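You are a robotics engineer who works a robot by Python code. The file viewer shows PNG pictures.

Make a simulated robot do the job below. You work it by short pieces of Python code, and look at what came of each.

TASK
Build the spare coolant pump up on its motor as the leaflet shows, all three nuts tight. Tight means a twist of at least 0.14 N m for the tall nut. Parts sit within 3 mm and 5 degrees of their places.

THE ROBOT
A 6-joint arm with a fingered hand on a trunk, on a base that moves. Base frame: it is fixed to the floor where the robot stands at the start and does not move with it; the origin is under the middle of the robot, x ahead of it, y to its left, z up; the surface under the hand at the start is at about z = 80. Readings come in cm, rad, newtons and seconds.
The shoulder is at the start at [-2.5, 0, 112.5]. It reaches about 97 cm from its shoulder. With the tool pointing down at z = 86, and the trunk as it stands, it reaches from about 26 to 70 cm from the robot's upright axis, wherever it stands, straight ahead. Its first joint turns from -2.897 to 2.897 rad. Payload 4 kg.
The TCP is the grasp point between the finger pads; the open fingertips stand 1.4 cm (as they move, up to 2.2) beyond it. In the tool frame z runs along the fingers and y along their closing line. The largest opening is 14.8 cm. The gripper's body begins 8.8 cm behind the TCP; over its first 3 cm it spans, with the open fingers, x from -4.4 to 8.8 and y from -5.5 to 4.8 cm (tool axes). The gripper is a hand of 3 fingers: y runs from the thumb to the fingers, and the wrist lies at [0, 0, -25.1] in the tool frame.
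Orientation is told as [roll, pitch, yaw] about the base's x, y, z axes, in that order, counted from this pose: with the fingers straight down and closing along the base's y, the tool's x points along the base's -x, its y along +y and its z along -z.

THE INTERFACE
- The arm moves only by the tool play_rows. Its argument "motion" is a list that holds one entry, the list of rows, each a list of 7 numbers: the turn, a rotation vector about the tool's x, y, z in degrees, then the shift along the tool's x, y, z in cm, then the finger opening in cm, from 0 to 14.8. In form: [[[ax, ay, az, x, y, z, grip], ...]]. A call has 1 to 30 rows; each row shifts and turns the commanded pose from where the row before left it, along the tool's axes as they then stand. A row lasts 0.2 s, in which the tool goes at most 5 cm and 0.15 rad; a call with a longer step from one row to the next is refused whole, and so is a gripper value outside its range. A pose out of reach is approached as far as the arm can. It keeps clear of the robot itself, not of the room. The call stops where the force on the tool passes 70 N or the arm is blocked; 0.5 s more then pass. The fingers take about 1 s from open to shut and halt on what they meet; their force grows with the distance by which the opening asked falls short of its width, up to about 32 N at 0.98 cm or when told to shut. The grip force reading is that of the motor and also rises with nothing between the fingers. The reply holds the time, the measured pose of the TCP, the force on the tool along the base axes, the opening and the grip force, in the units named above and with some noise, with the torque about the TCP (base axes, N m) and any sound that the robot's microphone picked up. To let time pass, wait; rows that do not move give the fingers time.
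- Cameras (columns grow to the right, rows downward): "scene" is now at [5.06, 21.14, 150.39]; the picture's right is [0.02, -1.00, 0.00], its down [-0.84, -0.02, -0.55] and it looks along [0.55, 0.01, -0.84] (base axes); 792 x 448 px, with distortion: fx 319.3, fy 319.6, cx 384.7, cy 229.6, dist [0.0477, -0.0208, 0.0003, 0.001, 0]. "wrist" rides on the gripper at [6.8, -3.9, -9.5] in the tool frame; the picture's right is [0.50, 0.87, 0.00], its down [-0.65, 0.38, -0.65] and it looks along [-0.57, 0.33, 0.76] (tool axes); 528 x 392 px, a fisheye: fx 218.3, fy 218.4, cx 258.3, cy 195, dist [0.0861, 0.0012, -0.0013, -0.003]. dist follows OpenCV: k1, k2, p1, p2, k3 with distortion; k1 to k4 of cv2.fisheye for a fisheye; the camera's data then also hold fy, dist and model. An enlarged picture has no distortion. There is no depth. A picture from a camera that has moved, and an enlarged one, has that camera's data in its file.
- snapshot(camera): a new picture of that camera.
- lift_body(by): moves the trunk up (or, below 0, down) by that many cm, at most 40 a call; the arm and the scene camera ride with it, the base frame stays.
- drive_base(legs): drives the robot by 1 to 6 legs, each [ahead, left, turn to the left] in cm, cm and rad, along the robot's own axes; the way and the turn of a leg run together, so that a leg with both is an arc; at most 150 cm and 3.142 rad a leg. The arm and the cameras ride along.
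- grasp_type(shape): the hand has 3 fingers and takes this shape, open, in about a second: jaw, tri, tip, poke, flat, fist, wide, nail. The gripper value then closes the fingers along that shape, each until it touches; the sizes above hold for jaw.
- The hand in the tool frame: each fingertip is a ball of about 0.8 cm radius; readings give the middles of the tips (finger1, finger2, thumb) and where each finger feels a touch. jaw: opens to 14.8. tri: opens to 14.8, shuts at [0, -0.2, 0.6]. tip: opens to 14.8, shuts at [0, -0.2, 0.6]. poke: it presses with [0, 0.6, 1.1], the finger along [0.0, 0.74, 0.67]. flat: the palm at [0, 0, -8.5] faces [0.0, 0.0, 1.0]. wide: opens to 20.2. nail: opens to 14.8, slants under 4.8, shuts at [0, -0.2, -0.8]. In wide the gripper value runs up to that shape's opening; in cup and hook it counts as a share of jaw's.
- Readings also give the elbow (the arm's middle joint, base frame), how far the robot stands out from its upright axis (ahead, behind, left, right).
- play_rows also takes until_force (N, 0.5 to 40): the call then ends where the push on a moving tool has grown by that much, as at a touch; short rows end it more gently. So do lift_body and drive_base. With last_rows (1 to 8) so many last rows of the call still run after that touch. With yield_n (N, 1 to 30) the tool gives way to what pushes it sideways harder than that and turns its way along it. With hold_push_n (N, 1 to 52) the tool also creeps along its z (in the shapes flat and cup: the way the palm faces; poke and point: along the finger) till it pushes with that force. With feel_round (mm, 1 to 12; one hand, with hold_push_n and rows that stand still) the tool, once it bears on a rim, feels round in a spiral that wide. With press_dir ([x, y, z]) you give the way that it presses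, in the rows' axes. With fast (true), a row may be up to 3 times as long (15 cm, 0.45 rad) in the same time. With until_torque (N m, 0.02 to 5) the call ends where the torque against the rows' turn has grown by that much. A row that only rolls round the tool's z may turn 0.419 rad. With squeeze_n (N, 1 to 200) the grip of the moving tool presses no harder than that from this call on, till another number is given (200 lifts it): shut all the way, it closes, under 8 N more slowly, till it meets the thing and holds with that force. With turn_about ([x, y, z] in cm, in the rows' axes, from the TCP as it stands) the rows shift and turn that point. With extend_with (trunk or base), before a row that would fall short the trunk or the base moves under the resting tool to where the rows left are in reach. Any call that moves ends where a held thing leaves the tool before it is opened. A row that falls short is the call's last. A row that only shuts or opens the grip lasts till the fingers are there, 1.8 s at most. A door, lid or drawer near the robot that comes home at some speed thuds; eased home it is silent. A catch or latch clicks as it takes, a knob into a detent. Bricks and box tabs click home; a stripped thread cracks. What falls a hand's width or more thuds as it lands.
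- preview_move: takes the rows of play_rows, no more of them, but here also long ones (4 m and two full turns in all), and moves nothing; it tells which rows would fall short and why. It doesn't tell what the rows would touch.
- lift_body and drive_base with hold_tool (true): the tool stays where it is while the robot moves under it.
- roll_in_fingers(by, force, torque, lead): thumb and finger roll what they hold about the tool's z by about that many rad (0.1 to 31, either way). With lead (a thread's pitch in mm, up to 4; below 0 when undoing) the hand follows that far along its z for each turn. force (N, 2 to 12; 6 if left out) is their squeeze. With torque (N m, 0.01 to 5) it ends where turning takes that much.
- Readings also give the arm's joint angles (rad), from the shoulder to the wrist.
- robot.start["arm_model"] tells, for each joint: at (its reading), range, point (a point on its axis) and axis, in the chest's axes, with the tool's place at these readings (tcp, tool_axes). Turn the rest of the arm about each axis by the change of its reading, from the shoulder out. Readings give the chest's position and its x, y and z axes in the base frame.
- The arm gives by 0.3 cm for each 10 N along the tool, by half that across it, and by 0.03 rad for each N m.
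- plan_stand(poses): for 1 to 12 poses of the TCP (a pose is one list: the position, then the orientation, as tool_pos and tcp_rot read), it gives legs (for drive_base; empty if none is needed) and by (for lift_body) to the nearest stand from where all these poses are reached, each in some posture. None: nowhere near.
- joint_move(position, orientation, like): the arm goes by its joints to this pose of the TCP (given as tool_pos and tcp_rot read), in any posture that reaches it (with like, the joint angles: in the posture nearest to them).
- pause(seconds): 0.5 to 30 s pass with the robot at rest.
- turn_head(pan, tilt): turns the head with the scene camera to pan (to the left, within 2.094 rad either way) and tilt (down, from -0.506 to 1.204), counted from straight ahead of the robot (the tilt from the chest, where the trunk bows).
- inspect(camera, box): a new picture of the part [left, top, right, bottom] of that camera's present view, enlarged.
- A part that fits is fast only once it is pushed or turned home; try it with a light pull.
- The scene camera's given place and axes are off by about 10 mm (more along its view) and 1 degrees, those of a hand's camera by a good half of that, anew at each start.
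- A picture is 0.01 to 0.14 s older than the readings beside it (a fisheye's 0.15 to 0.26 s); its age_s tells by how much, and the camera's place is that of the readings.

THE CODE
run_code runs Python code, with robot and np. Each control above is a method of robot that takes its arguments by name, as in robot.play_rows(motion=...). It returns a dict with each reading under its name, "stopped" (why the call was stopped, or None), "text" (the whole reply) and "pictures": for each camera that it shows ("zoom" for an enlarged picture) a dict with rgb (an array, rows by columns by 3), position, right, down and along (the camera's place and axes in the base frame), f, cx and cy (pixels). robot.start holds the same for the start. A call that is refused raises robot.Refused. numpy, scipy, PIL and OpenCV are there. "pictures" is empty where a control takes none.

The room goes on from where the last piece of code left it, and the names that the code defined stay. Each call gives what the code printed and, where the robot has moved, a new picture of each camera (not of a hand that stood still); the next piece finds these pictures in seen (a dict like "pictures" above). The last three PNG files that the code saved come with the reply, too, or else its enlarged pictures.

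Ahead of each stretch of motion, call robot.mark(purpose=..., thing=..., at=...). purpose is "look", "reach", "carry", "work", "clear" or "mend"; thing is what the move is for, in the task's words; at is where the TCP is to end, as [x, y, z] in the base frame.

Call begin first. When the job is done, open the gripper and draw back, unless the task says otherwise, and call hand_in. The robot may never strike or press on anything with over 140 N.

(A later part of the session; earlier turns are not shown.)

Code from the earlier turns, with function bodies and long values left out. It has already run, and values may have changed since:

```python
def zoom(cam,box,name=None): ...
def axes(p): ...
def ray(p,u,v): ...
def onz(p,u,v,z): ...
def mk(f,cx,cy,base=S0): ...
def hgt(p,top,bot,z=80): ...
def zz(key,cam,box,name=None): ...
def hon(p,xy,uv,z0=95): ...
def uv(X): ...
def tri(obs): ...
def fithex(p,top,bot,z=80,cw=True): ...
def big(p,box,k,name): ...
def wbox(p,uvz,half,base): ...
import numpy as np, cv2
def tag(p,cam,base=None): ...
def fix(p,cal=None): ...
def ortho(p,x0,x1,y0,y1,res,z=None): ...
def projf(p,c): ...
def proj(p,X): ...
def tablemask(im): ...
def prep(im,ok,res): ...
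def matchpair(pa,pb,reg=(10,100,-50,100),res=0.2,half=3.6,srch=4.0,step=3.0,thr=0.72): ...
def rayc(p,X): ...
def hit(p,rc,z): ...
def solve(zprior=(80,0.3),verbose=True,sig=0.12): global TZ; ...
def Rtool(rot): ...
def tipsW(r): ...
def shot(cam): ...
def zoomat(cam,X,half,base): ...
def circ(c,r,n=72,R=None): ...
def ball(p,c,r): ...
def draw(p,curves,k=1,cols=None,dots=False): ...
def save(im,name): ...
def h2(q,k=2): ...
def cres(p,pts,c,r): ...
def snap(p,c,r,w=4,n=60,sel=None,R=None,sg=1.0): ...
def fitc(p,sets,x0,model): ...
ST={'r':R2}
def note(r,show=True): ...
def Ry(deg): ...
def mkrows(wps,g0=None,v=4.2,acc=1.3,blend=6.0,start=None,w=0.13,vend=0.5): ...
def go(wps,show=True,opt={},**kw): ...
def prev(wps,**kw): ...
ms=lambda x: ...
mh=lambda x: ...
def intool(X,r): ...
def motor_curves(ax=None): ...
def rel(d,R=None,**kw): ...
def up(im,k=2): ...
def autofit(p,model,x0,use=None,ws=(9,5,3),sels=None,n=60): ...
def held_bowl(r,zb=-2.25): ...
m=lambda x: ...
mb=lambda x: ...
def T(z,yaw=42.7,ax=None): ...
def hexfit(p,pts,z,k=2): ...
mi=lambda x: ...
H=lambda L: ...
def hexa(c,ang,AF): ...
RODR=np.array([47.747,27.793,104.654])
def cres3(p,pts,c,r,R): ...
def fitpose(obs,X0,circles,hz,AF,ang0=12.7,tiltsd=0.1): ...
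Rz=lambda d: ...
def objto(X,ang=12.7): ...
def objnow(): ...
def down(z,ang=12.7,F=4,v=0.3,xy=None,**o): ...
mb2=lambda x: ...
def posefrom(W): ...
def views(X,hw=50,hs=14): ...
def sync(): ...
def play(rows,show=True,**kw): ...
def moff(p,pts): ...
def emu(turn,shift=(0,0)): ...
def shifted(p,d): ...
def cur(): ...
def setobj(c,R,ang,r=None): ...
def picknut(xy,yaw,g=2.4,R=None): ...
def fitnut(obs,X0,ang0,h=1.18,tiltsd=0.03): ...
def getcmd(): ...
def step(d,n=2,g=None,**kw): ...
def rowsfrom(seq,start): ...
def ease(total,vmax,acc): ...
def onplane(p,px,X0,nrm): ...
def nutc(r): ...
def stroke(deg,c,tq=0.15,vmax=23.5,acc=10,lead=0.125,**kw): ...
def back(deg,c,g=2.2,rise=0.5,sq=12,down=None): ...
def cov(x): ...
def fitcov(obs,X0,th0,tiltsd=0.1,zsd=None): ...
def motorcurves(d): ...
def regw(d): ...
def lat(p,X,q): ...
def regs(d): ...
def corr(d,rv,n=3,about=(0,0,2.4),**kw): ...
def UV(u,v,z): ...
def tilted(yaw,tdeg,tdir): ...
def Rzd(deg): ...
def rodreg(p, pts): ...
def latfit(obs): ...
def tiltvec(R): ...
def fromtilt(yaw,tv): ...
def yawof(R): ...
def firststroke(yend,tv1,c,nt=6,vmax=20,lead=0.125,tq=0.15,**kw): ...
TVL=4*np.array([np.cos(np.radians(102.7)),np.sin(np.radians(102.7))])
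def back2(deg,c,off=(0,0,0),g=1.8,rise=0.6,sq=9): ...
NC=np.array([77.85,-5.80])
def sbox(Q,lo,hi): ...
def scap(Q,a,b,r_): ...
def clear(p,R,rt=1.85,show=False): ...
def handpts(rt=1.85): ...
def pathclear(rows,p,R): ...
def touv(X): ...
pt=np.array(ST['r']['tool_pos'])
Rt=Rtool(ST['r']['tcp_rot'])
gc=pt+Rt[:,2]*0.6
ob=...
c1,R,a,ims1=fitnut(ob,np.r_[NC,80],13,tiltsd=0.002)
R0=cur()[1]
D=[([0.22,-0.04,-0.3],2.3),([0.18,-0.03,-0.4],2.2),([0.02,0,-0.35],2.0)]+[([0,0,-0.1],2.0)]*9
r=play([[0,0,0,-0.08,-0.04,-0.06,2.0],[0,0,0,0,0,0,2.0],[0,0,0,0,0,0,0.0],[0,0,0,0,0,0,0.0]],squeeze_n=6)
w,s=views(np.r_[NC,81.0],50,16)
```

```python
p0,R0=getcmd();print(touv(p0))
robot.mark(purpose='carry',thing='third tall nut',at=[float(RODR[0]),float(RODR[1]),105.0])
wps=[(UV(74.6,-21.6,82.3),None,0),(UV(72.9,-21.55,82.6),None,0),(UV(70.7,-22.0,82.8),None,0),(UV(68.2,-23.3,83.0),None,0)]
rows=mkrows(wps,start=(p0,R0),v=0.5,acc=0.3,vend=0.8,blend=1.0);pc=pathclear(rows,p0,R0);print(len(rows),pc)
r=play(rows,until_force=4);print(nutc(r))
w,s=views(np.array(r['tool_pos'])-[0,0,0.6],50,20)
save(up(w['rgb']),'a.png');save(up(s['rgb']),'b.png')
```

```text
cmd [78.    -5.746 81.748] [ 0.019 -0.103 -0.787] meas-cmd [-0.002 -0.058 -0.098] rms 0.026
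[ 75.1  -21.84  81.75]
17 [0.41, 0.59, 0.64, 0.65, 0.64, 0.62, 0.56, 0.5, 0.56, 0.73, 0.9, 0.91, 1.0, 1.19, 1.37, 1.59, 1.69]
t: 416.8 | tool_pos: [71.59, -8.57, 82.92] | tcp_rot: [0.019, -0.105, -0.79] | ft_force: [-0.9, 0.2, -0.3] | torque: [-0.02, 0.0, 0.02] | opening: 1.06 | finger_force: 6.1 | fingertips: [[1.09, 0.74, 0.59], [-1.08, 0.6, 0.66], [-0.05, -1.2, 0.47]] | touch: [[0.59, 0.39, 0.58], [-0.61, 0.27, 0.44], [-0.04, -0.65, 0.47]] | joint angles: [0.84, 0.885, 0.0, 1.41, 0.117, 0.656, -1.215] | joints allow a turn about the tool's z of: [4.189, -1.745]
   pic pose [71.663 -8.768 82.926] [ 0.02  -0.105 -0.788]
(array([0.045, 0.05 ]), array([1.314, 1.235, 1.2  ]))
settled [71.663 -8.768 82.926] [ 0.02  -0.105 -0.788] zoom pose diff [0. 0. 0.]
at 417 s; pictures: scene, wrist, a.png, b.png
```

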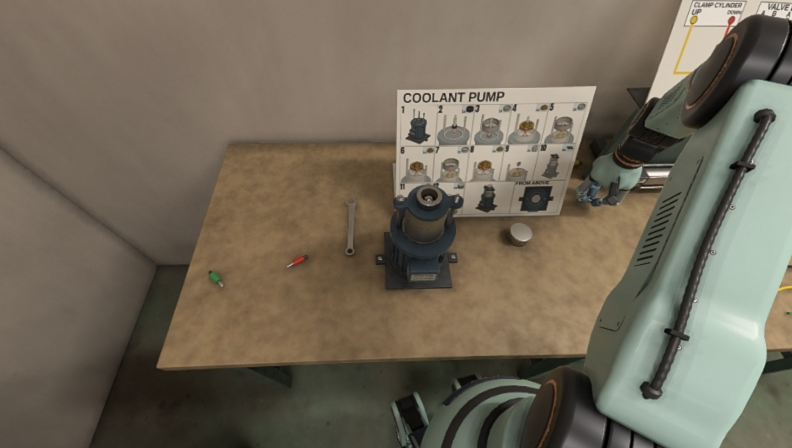

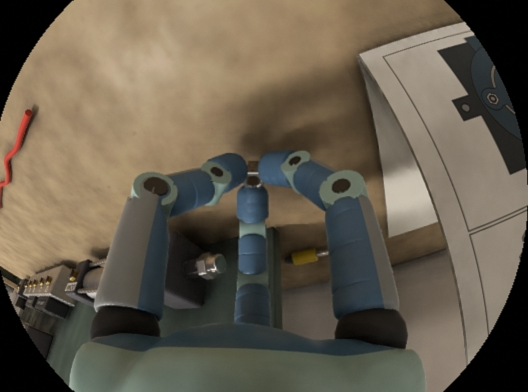

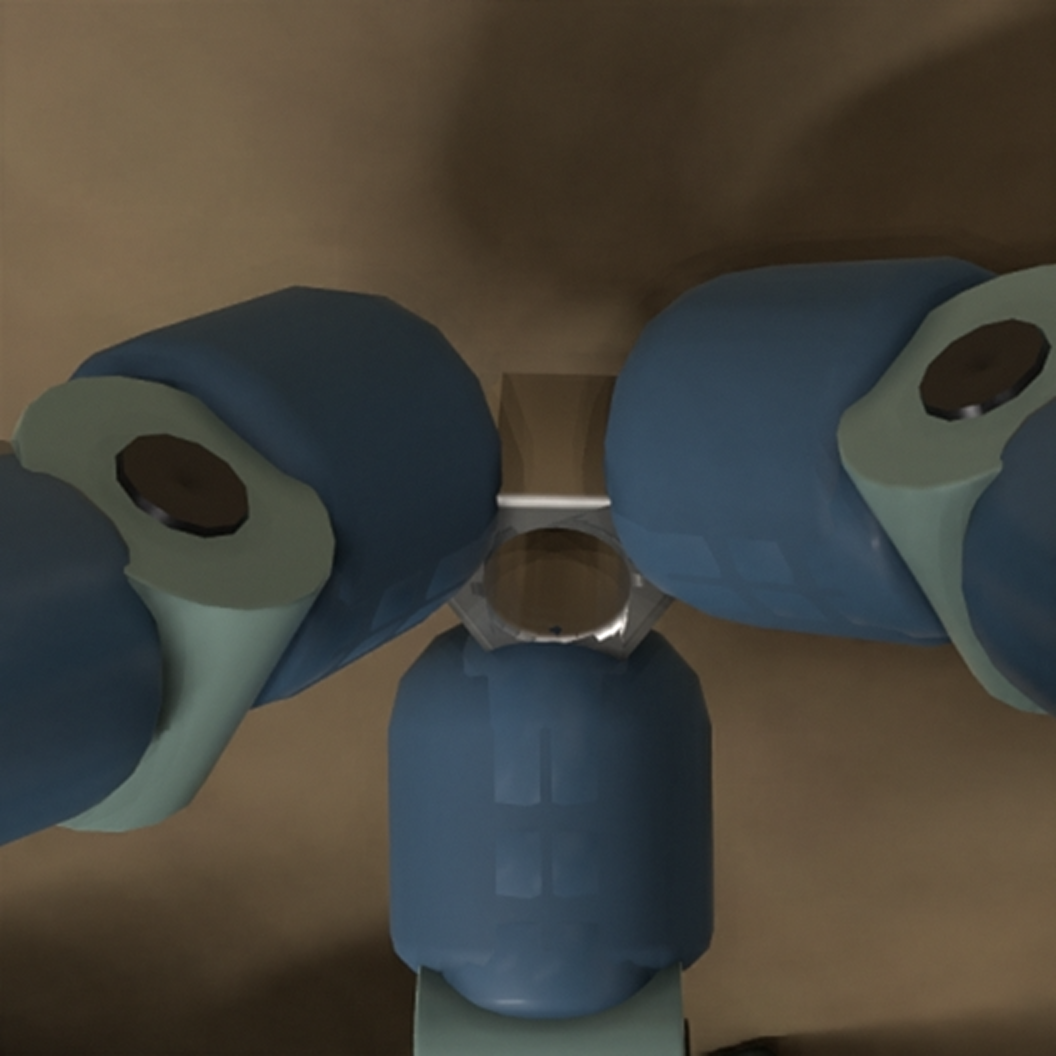

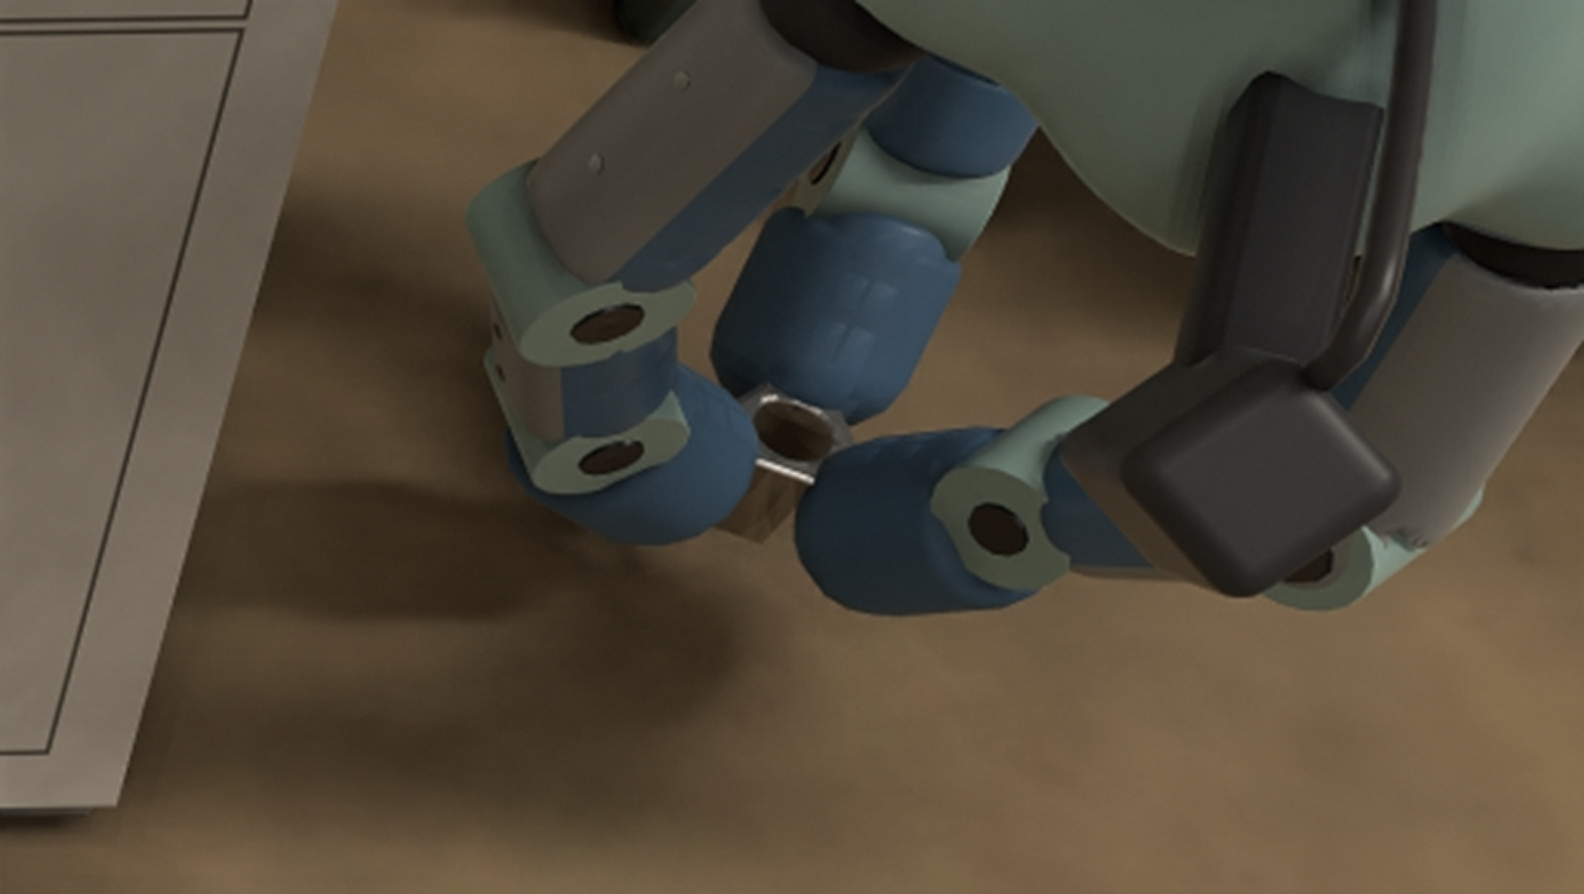

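```python
p0,R0=getcmd()
RR_=Rzd(137)@R0;hn=np.array([0.05,0.05,0.55]);off=RR_@hn;tgt=np.r_[RODR[:2]-off[:2],107.0]
wps=[(UV(63,-24,88),Rzd(12)@R0,0),(UV(56,-10,108.5),Rzd(75)@R0,0),(np.r_[tgt[:2],110.5],Rzd(130)@R0,0),(tgt,RR_,0)]
rows=mkrows(wps,start=(p0,R0),v=3.4,acc=0.8,vend=0.3,w=0.145);pc=pathclear(rows,p0,R0);print(len(rows),min(pc),robot.preview_move(motion=[rows])['text'][:300])
if min(pc)>1.2: r=play(rows)
w,s=views(RODR+[0,0,0.6],60,14)
save(up(w['rgb']),'a.png');save(up(s['rgb']),'b.png');print(nutc(r))
```

```text
cmd [71.576 -8.598 83.004] [ 0.018 -0.103 -0.787] meas-cmd [ 0.087 -0.17  -0.078] rms 0.024
23 1.8 every row is in reach
fingertips at the last pose, as now bent (base frame): [[47.1, 26.7, 106.3], [47.1, 28.9, 106.5], [49.0, 27.9, 106.5]]
t: 421.7 | tool_pos: [47.69, 27.97, 106.98] | tcp_rot: [0.022, -0.101, 1.601] | ft_force: [0.3, 0.3, 0.2] | torque: [0.0, -0.02, 0.04] | opening: 1.08 | finger_force: 6.4 | fingertips: [[1.13, 0.76, 0.47], [-1.08, 0.6, 0.66], [-0.05, -1.2, 0.47]] | touch: [[0.57, 0.36, 0.59], [-0.62, 0.39, 0.55], [0.0, -0.57, 0.45]] | joint angles: [0.178, -0.051, 0.0, 2.129, 0.159, 0.93, -2.957] | joints allow a turn about the tool's z of: [5.934, 0.0]
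   pic pose [ 47.747  27.886 106.919] [ 0.02  -0.1    1.601]
settled [ 47.747  27.886 106.919] [ 0.02  -0.1    1.601] zoom pose diff [0. 0. 0.]
(array([0.071, 0.065]), array([1.359, 1.235, 1.2  ]))
at 422 s; pictures: scene, wrist, a.png, b.png
```

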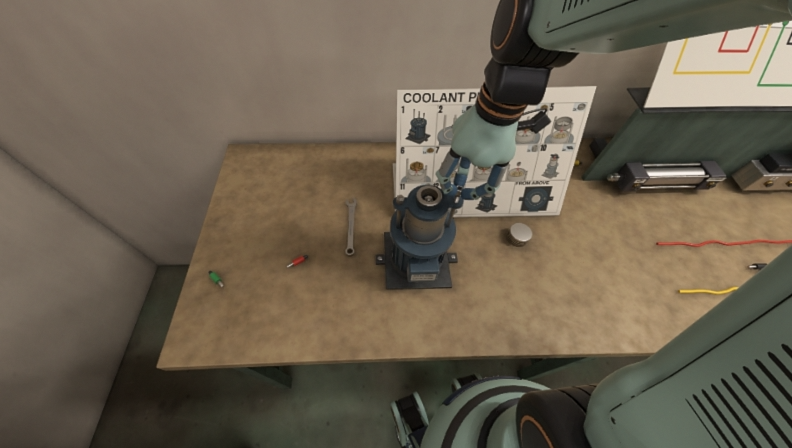

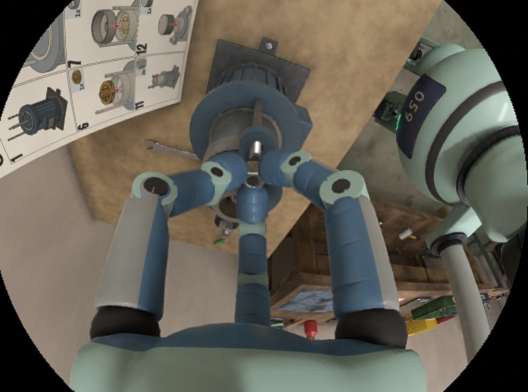

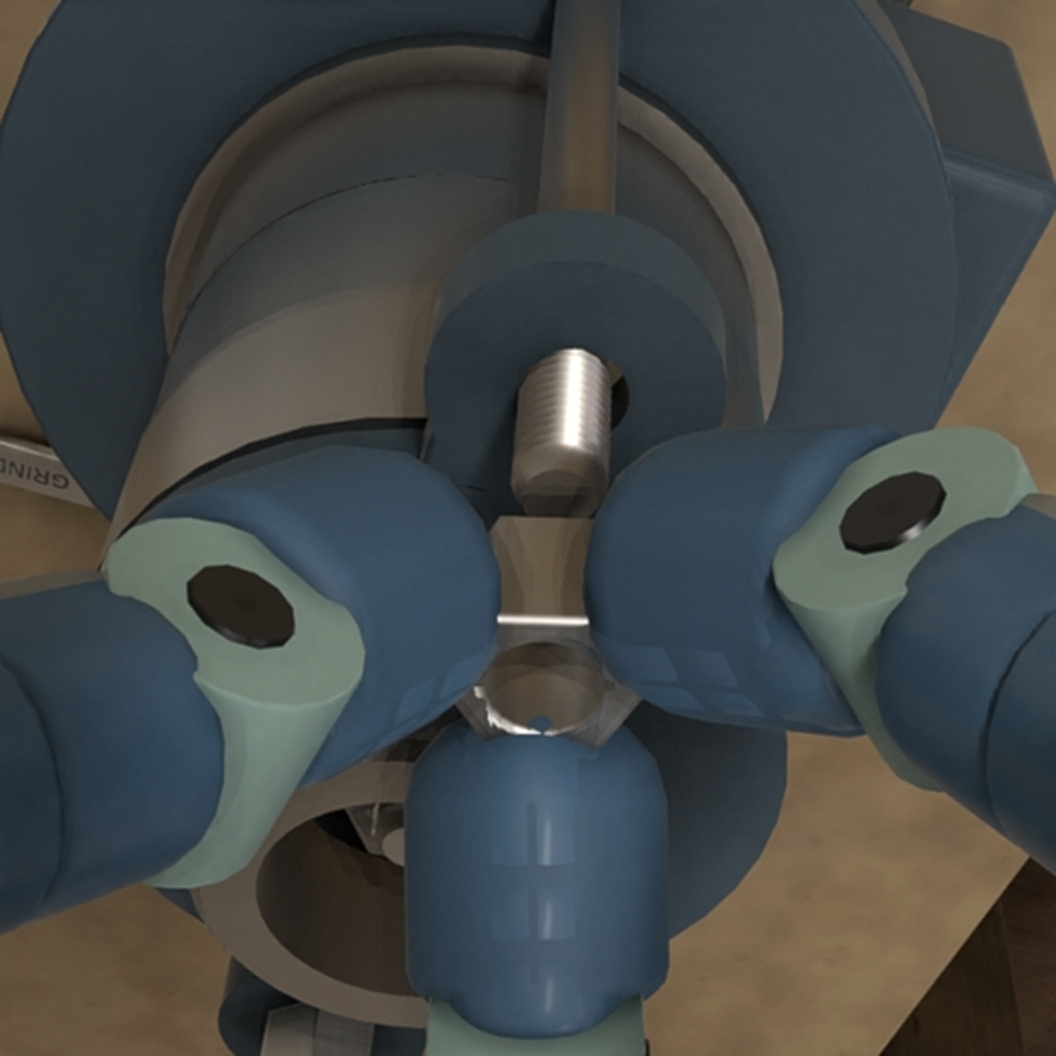

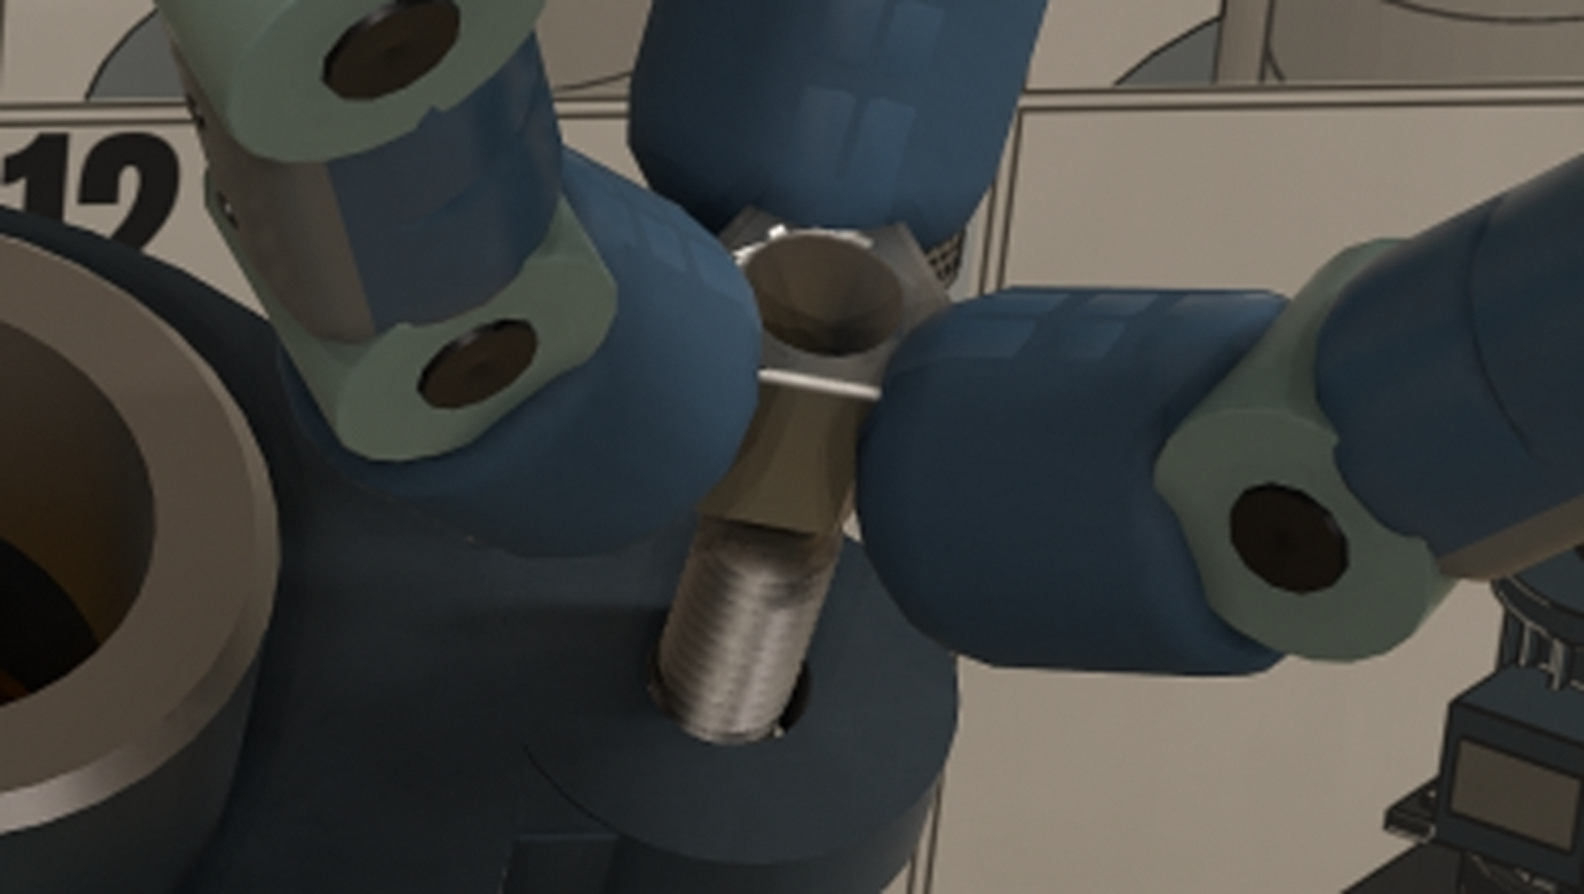

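```python
ROD=RODR
dw,f1=rodreg(w,[(564,400),(560,470),(578,190),(586,20)]);ds,f2=rodreg(s,[(733,690),(762,575)]);print(dw,f1,ds,f2)
print('top',latfit([(shifted(w,dw),(543,690)),(shifted(s,ds),(823,293))]))
print('bottom',latfit([(shifted(w,dw),(548,518)),(shifted(s,ds),(765,524))]))
ln=np.array([ROD+[0,0,z] for z in np.linspace(-1.7,2,10)]);getcmd()
save(draw(shifted(w,dw),[ln,circ(ROD,0.4),circ(ROD-[0,0,1.7],0.4)],k=2),'a.png');save(draw(shifted(s,ds),[ln,circ(ROD,0.4),circ(ROD-[0,0,1.7],0.4)],k=2),'b.png')
```

```text
[-0.14  -0.071  0.   ] [-0.143 -0.064  0.617 -0.431] [-0.016 -0.093  0.   ] [-2.19   2.156]
top [-0.074  0.202]
bottom [0.035 0.091]
cmd [ 47.796  27.794 106.964] [ 0.018 -0.103  1.604] meas-cmd [-0.05   0.093 -0.045] rms 0.024
at 422 s; pictures: scene, wrist, a.png, b.png
```

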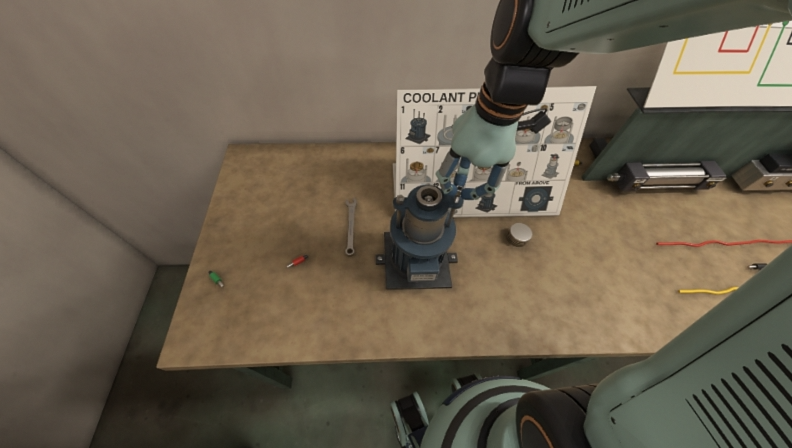

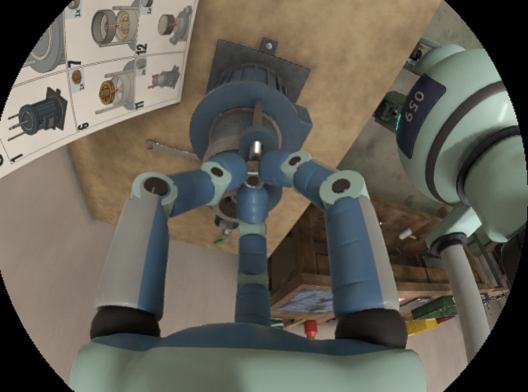

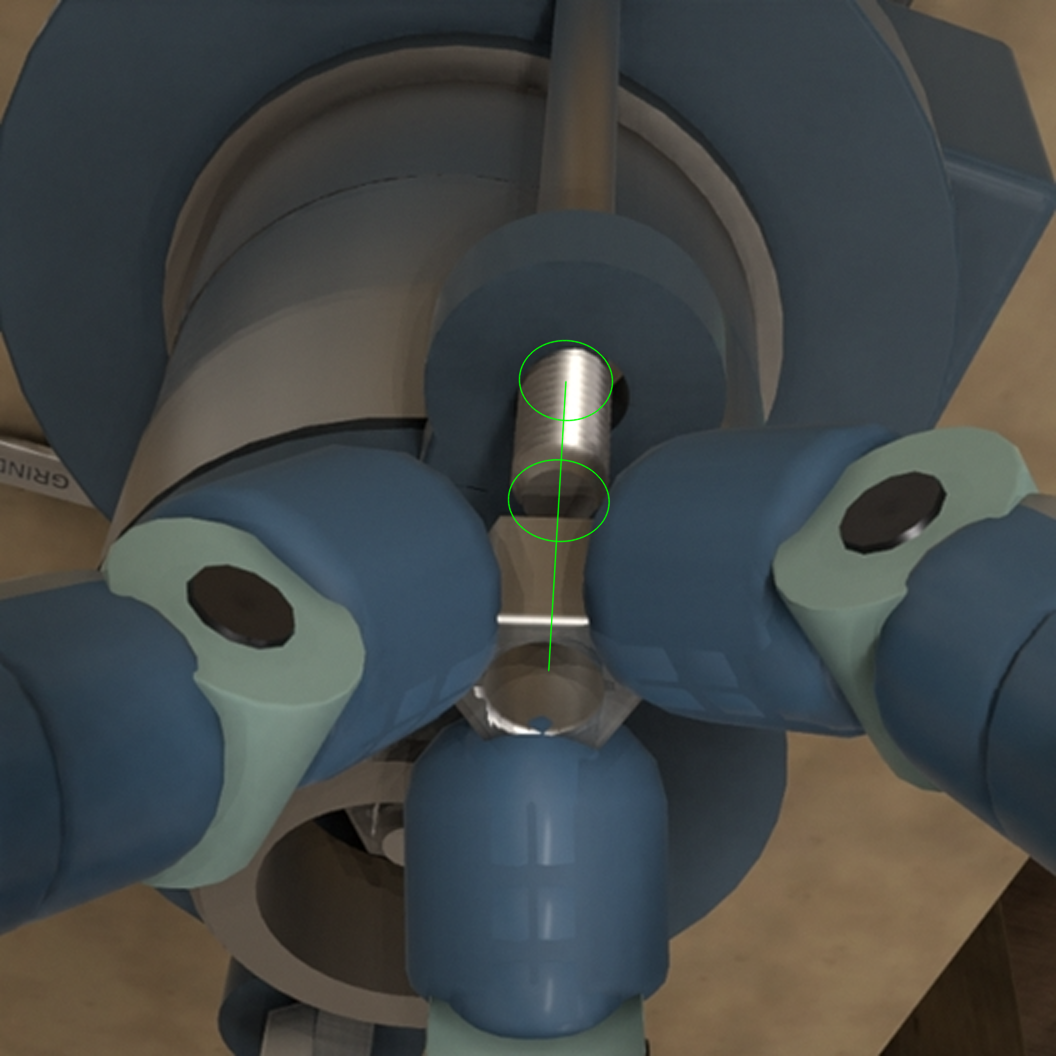

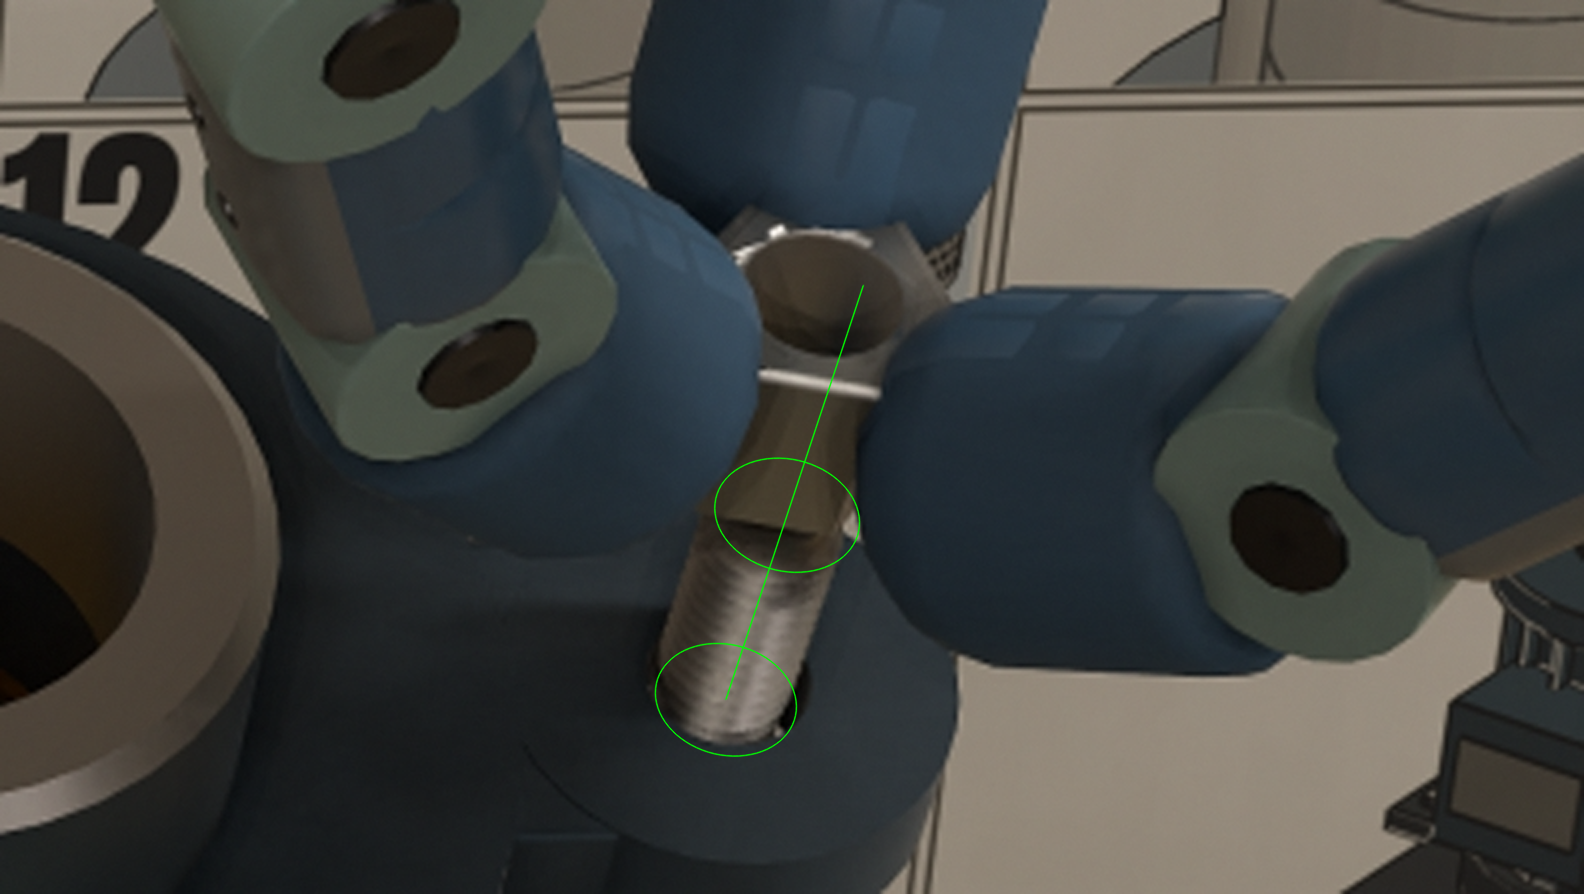

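```python
R0=cur()[1]
D=[[0.01,-0.08,-0.2],[0.01,-0.04,-0.2]]+[[0,0,-0.17]]*11
rows=[[0,0,0,*map(float,R0.T@np.array(d)),0.0] for d in D]
r=play(rows,until_force=2.0)
print(nutc(r))
w,s=views(RODR+[0,0,-0.2],60,14)
save(up(w['rgb']),'a.png');save(up(s['rgb']),'b.png')
```

```text
t: 424.7 | tool_pos: [47.81, 27.56, 105.13] | tcp_rot: [0.022, -0.101, 1.599] | ft_force: [0.2, 0.3, 0.1] | torque: [0.02, 0.02, -0.01] | opening: 0.95 | finger_force: 6.4 | fingertips: [[1.08, 0.68, 0.57], [-1.08, 0.44, 0.62], [-0.05, -1.2, 0.47]] | touch: [[0.61, 0.34, 0.61], [-0.6, 0.33, 0.62], [0.03, -0.58, 0.51]] | joint angles: [0.183, -0.023, 0.0, 2.157, 0.166, 0.874, -2.972] | joints allow a turn about the tool's z of: [5.934, 0.0] | stopped in row 13: the force on the tool changed by as much as was asked; the commanded pose now lies on the row's line, as far along as the tool got
   pic pose [ 47.664  27.633 105.063] [ 0.021 -0.1    1.602]
(array([0.069, 0.01 ]), array([1.275, 1.155, 1.2  ]))
settled [ 47.664  27.633 105.063] [ 0.021 -0.1    1.602] zoom pose diff [0. 0. 0.]
at 425 s; pictures: scene, wrist, a.png, b.png
```

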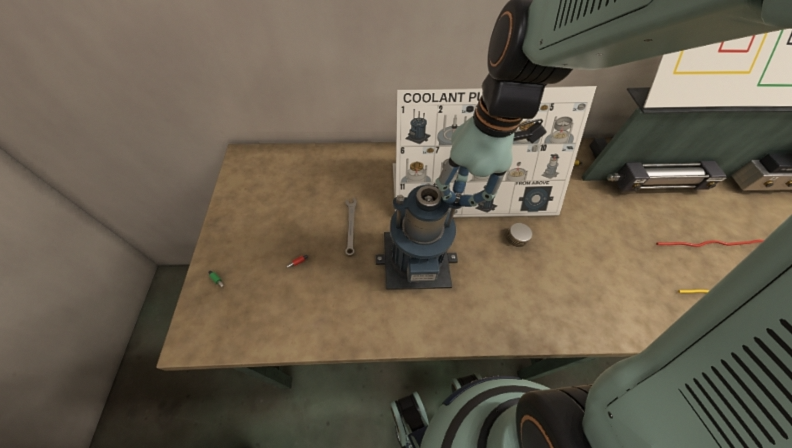

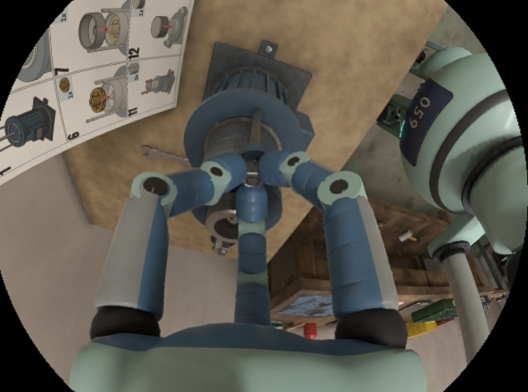

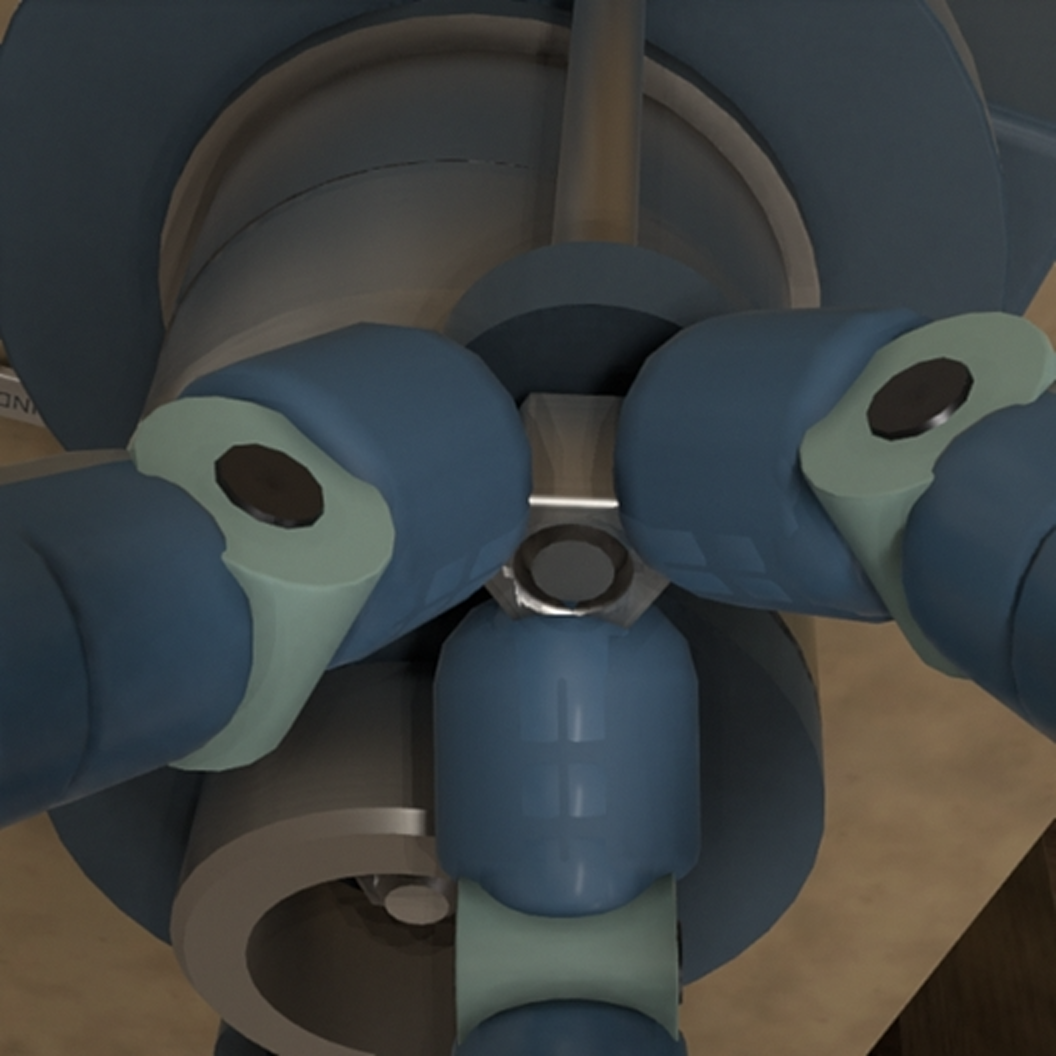

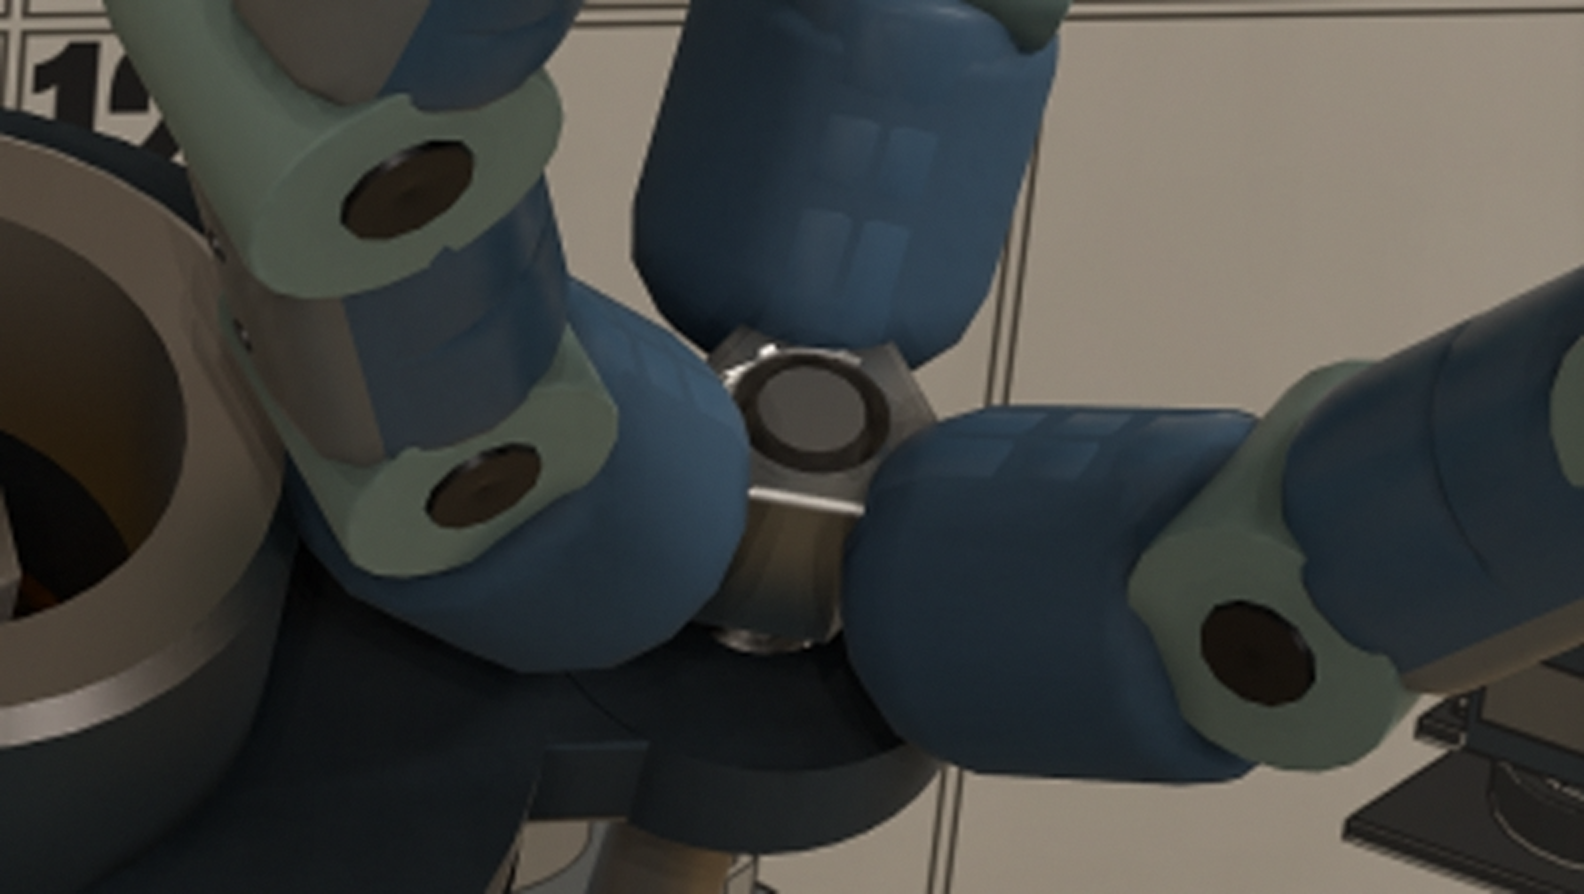

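```python
robot.mark(purpose='work',thing='third tall nut',at=[float(RODR[0]),float(RODR[1]),104.7])
TVR=-TVL
r=firststroke(-217.3,TVR,(0.06,0.02),nt=3,vmax=20,squeeze_n=9)
print(nutc(r),r['stopped'])
if not r['stopped']:
    c,d=nutc(r)
    r=back2(240,c*0.6,off=(0,0,-0.1),sq=10);c,d=nutc(r);print(c,d)
w,s=views(RODR+[0,0,-0.2],70,18)
save(up(w['rgb']),'a.png');save(up(s['rgb']),'b.png')
```

```text
cmd [ 47.789  27.65  105.093] [ 0.018 -0.103  1.604] meas-cmd [-0.125 -0.017 -0.03 ] rms 0.027
yaw 91.97259671318346 tilt [ 1.243 -5.87 ]
[[ 0.13  0.65  5.2   0.    0.    0.    0.  ]
 [ 0.29  0.6   8.2   0.    0.    0.    0.  ]
 [ 0.    0.   10.66  0.    0.    0.    0.  ]
 [ 0.    0.   10.66  0.    0.    0.    0.  ]] 19 287.67259671318345
t: 428.9 | tool_pos: [47.74, 27.74, 104.96] | tcp_rot: [-0.046, -0.056, 2.492] | ft_force: [0.4, 0.2, 0.4] | torque: [-0.01, -0.01, 0.01] | opening: 1.01 | finger_force: 8.9 | fingertips: [[1.08, 0.68, 0.57], [-1.02, 0.51, 0.52], [-0.05, -1.2, 0.47]] | touch: [[0.59, 0.3, 0.6], [-0.65, 0.2, 0.46], [0.12, -0.73, 0.47]] | joint angles: [0.159, -0.023, 0.0, 2.161, 0.122, 0.867, 2.473] | joints allow a turn about the tool's z of: [0.524, -5.411]
   pic pose [ 47.688  27.607 104.938] [-0.046 -0.054  2.493]
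(array([0.079, 0.005]), array([1.275, 1.138, 1.2  ])) None
t: 433.4 | tool_pos: [47.78, 27.71, 104.84] | tcp_rot: [0.069, -0.012, 0.392] | ft_force: [1.5, -0.4, -0.3] | mean force: [0.24, -0.15, 0.31] | torque: [0.01, -0.05, -0.01] | opening: 0.88 | finger_force: 10.3 | fingertips: [[1.0, 0.52, 0.6], [-1.14, 0.62, 0.66], [0.0, -1.23, 0.59]] | touch: [[0.45, 0.24, 0.43], [-0.6, 0.4, 0.46], [0.03, -0.74, 0.63]] | joint angles: [0.159, -0.019, 0.0, 2.159, 0.12, 0.867, -1.71] | joints allow a turn about the tool's z of: [4.712, -1.222]
   pic pose [ 47.823  27.756 104.789] [ 0.072 -0.01   0.393]
[-0.099 -0.012] [1.126 1.297 1.23 ]
settled [ 47.823  27.756 104.789] [ 0.072 -0.01   0.393] zoom pose diff [0. 0. 0.]
at 433 s; pictures: scene, wrist, a.png, b.png
```

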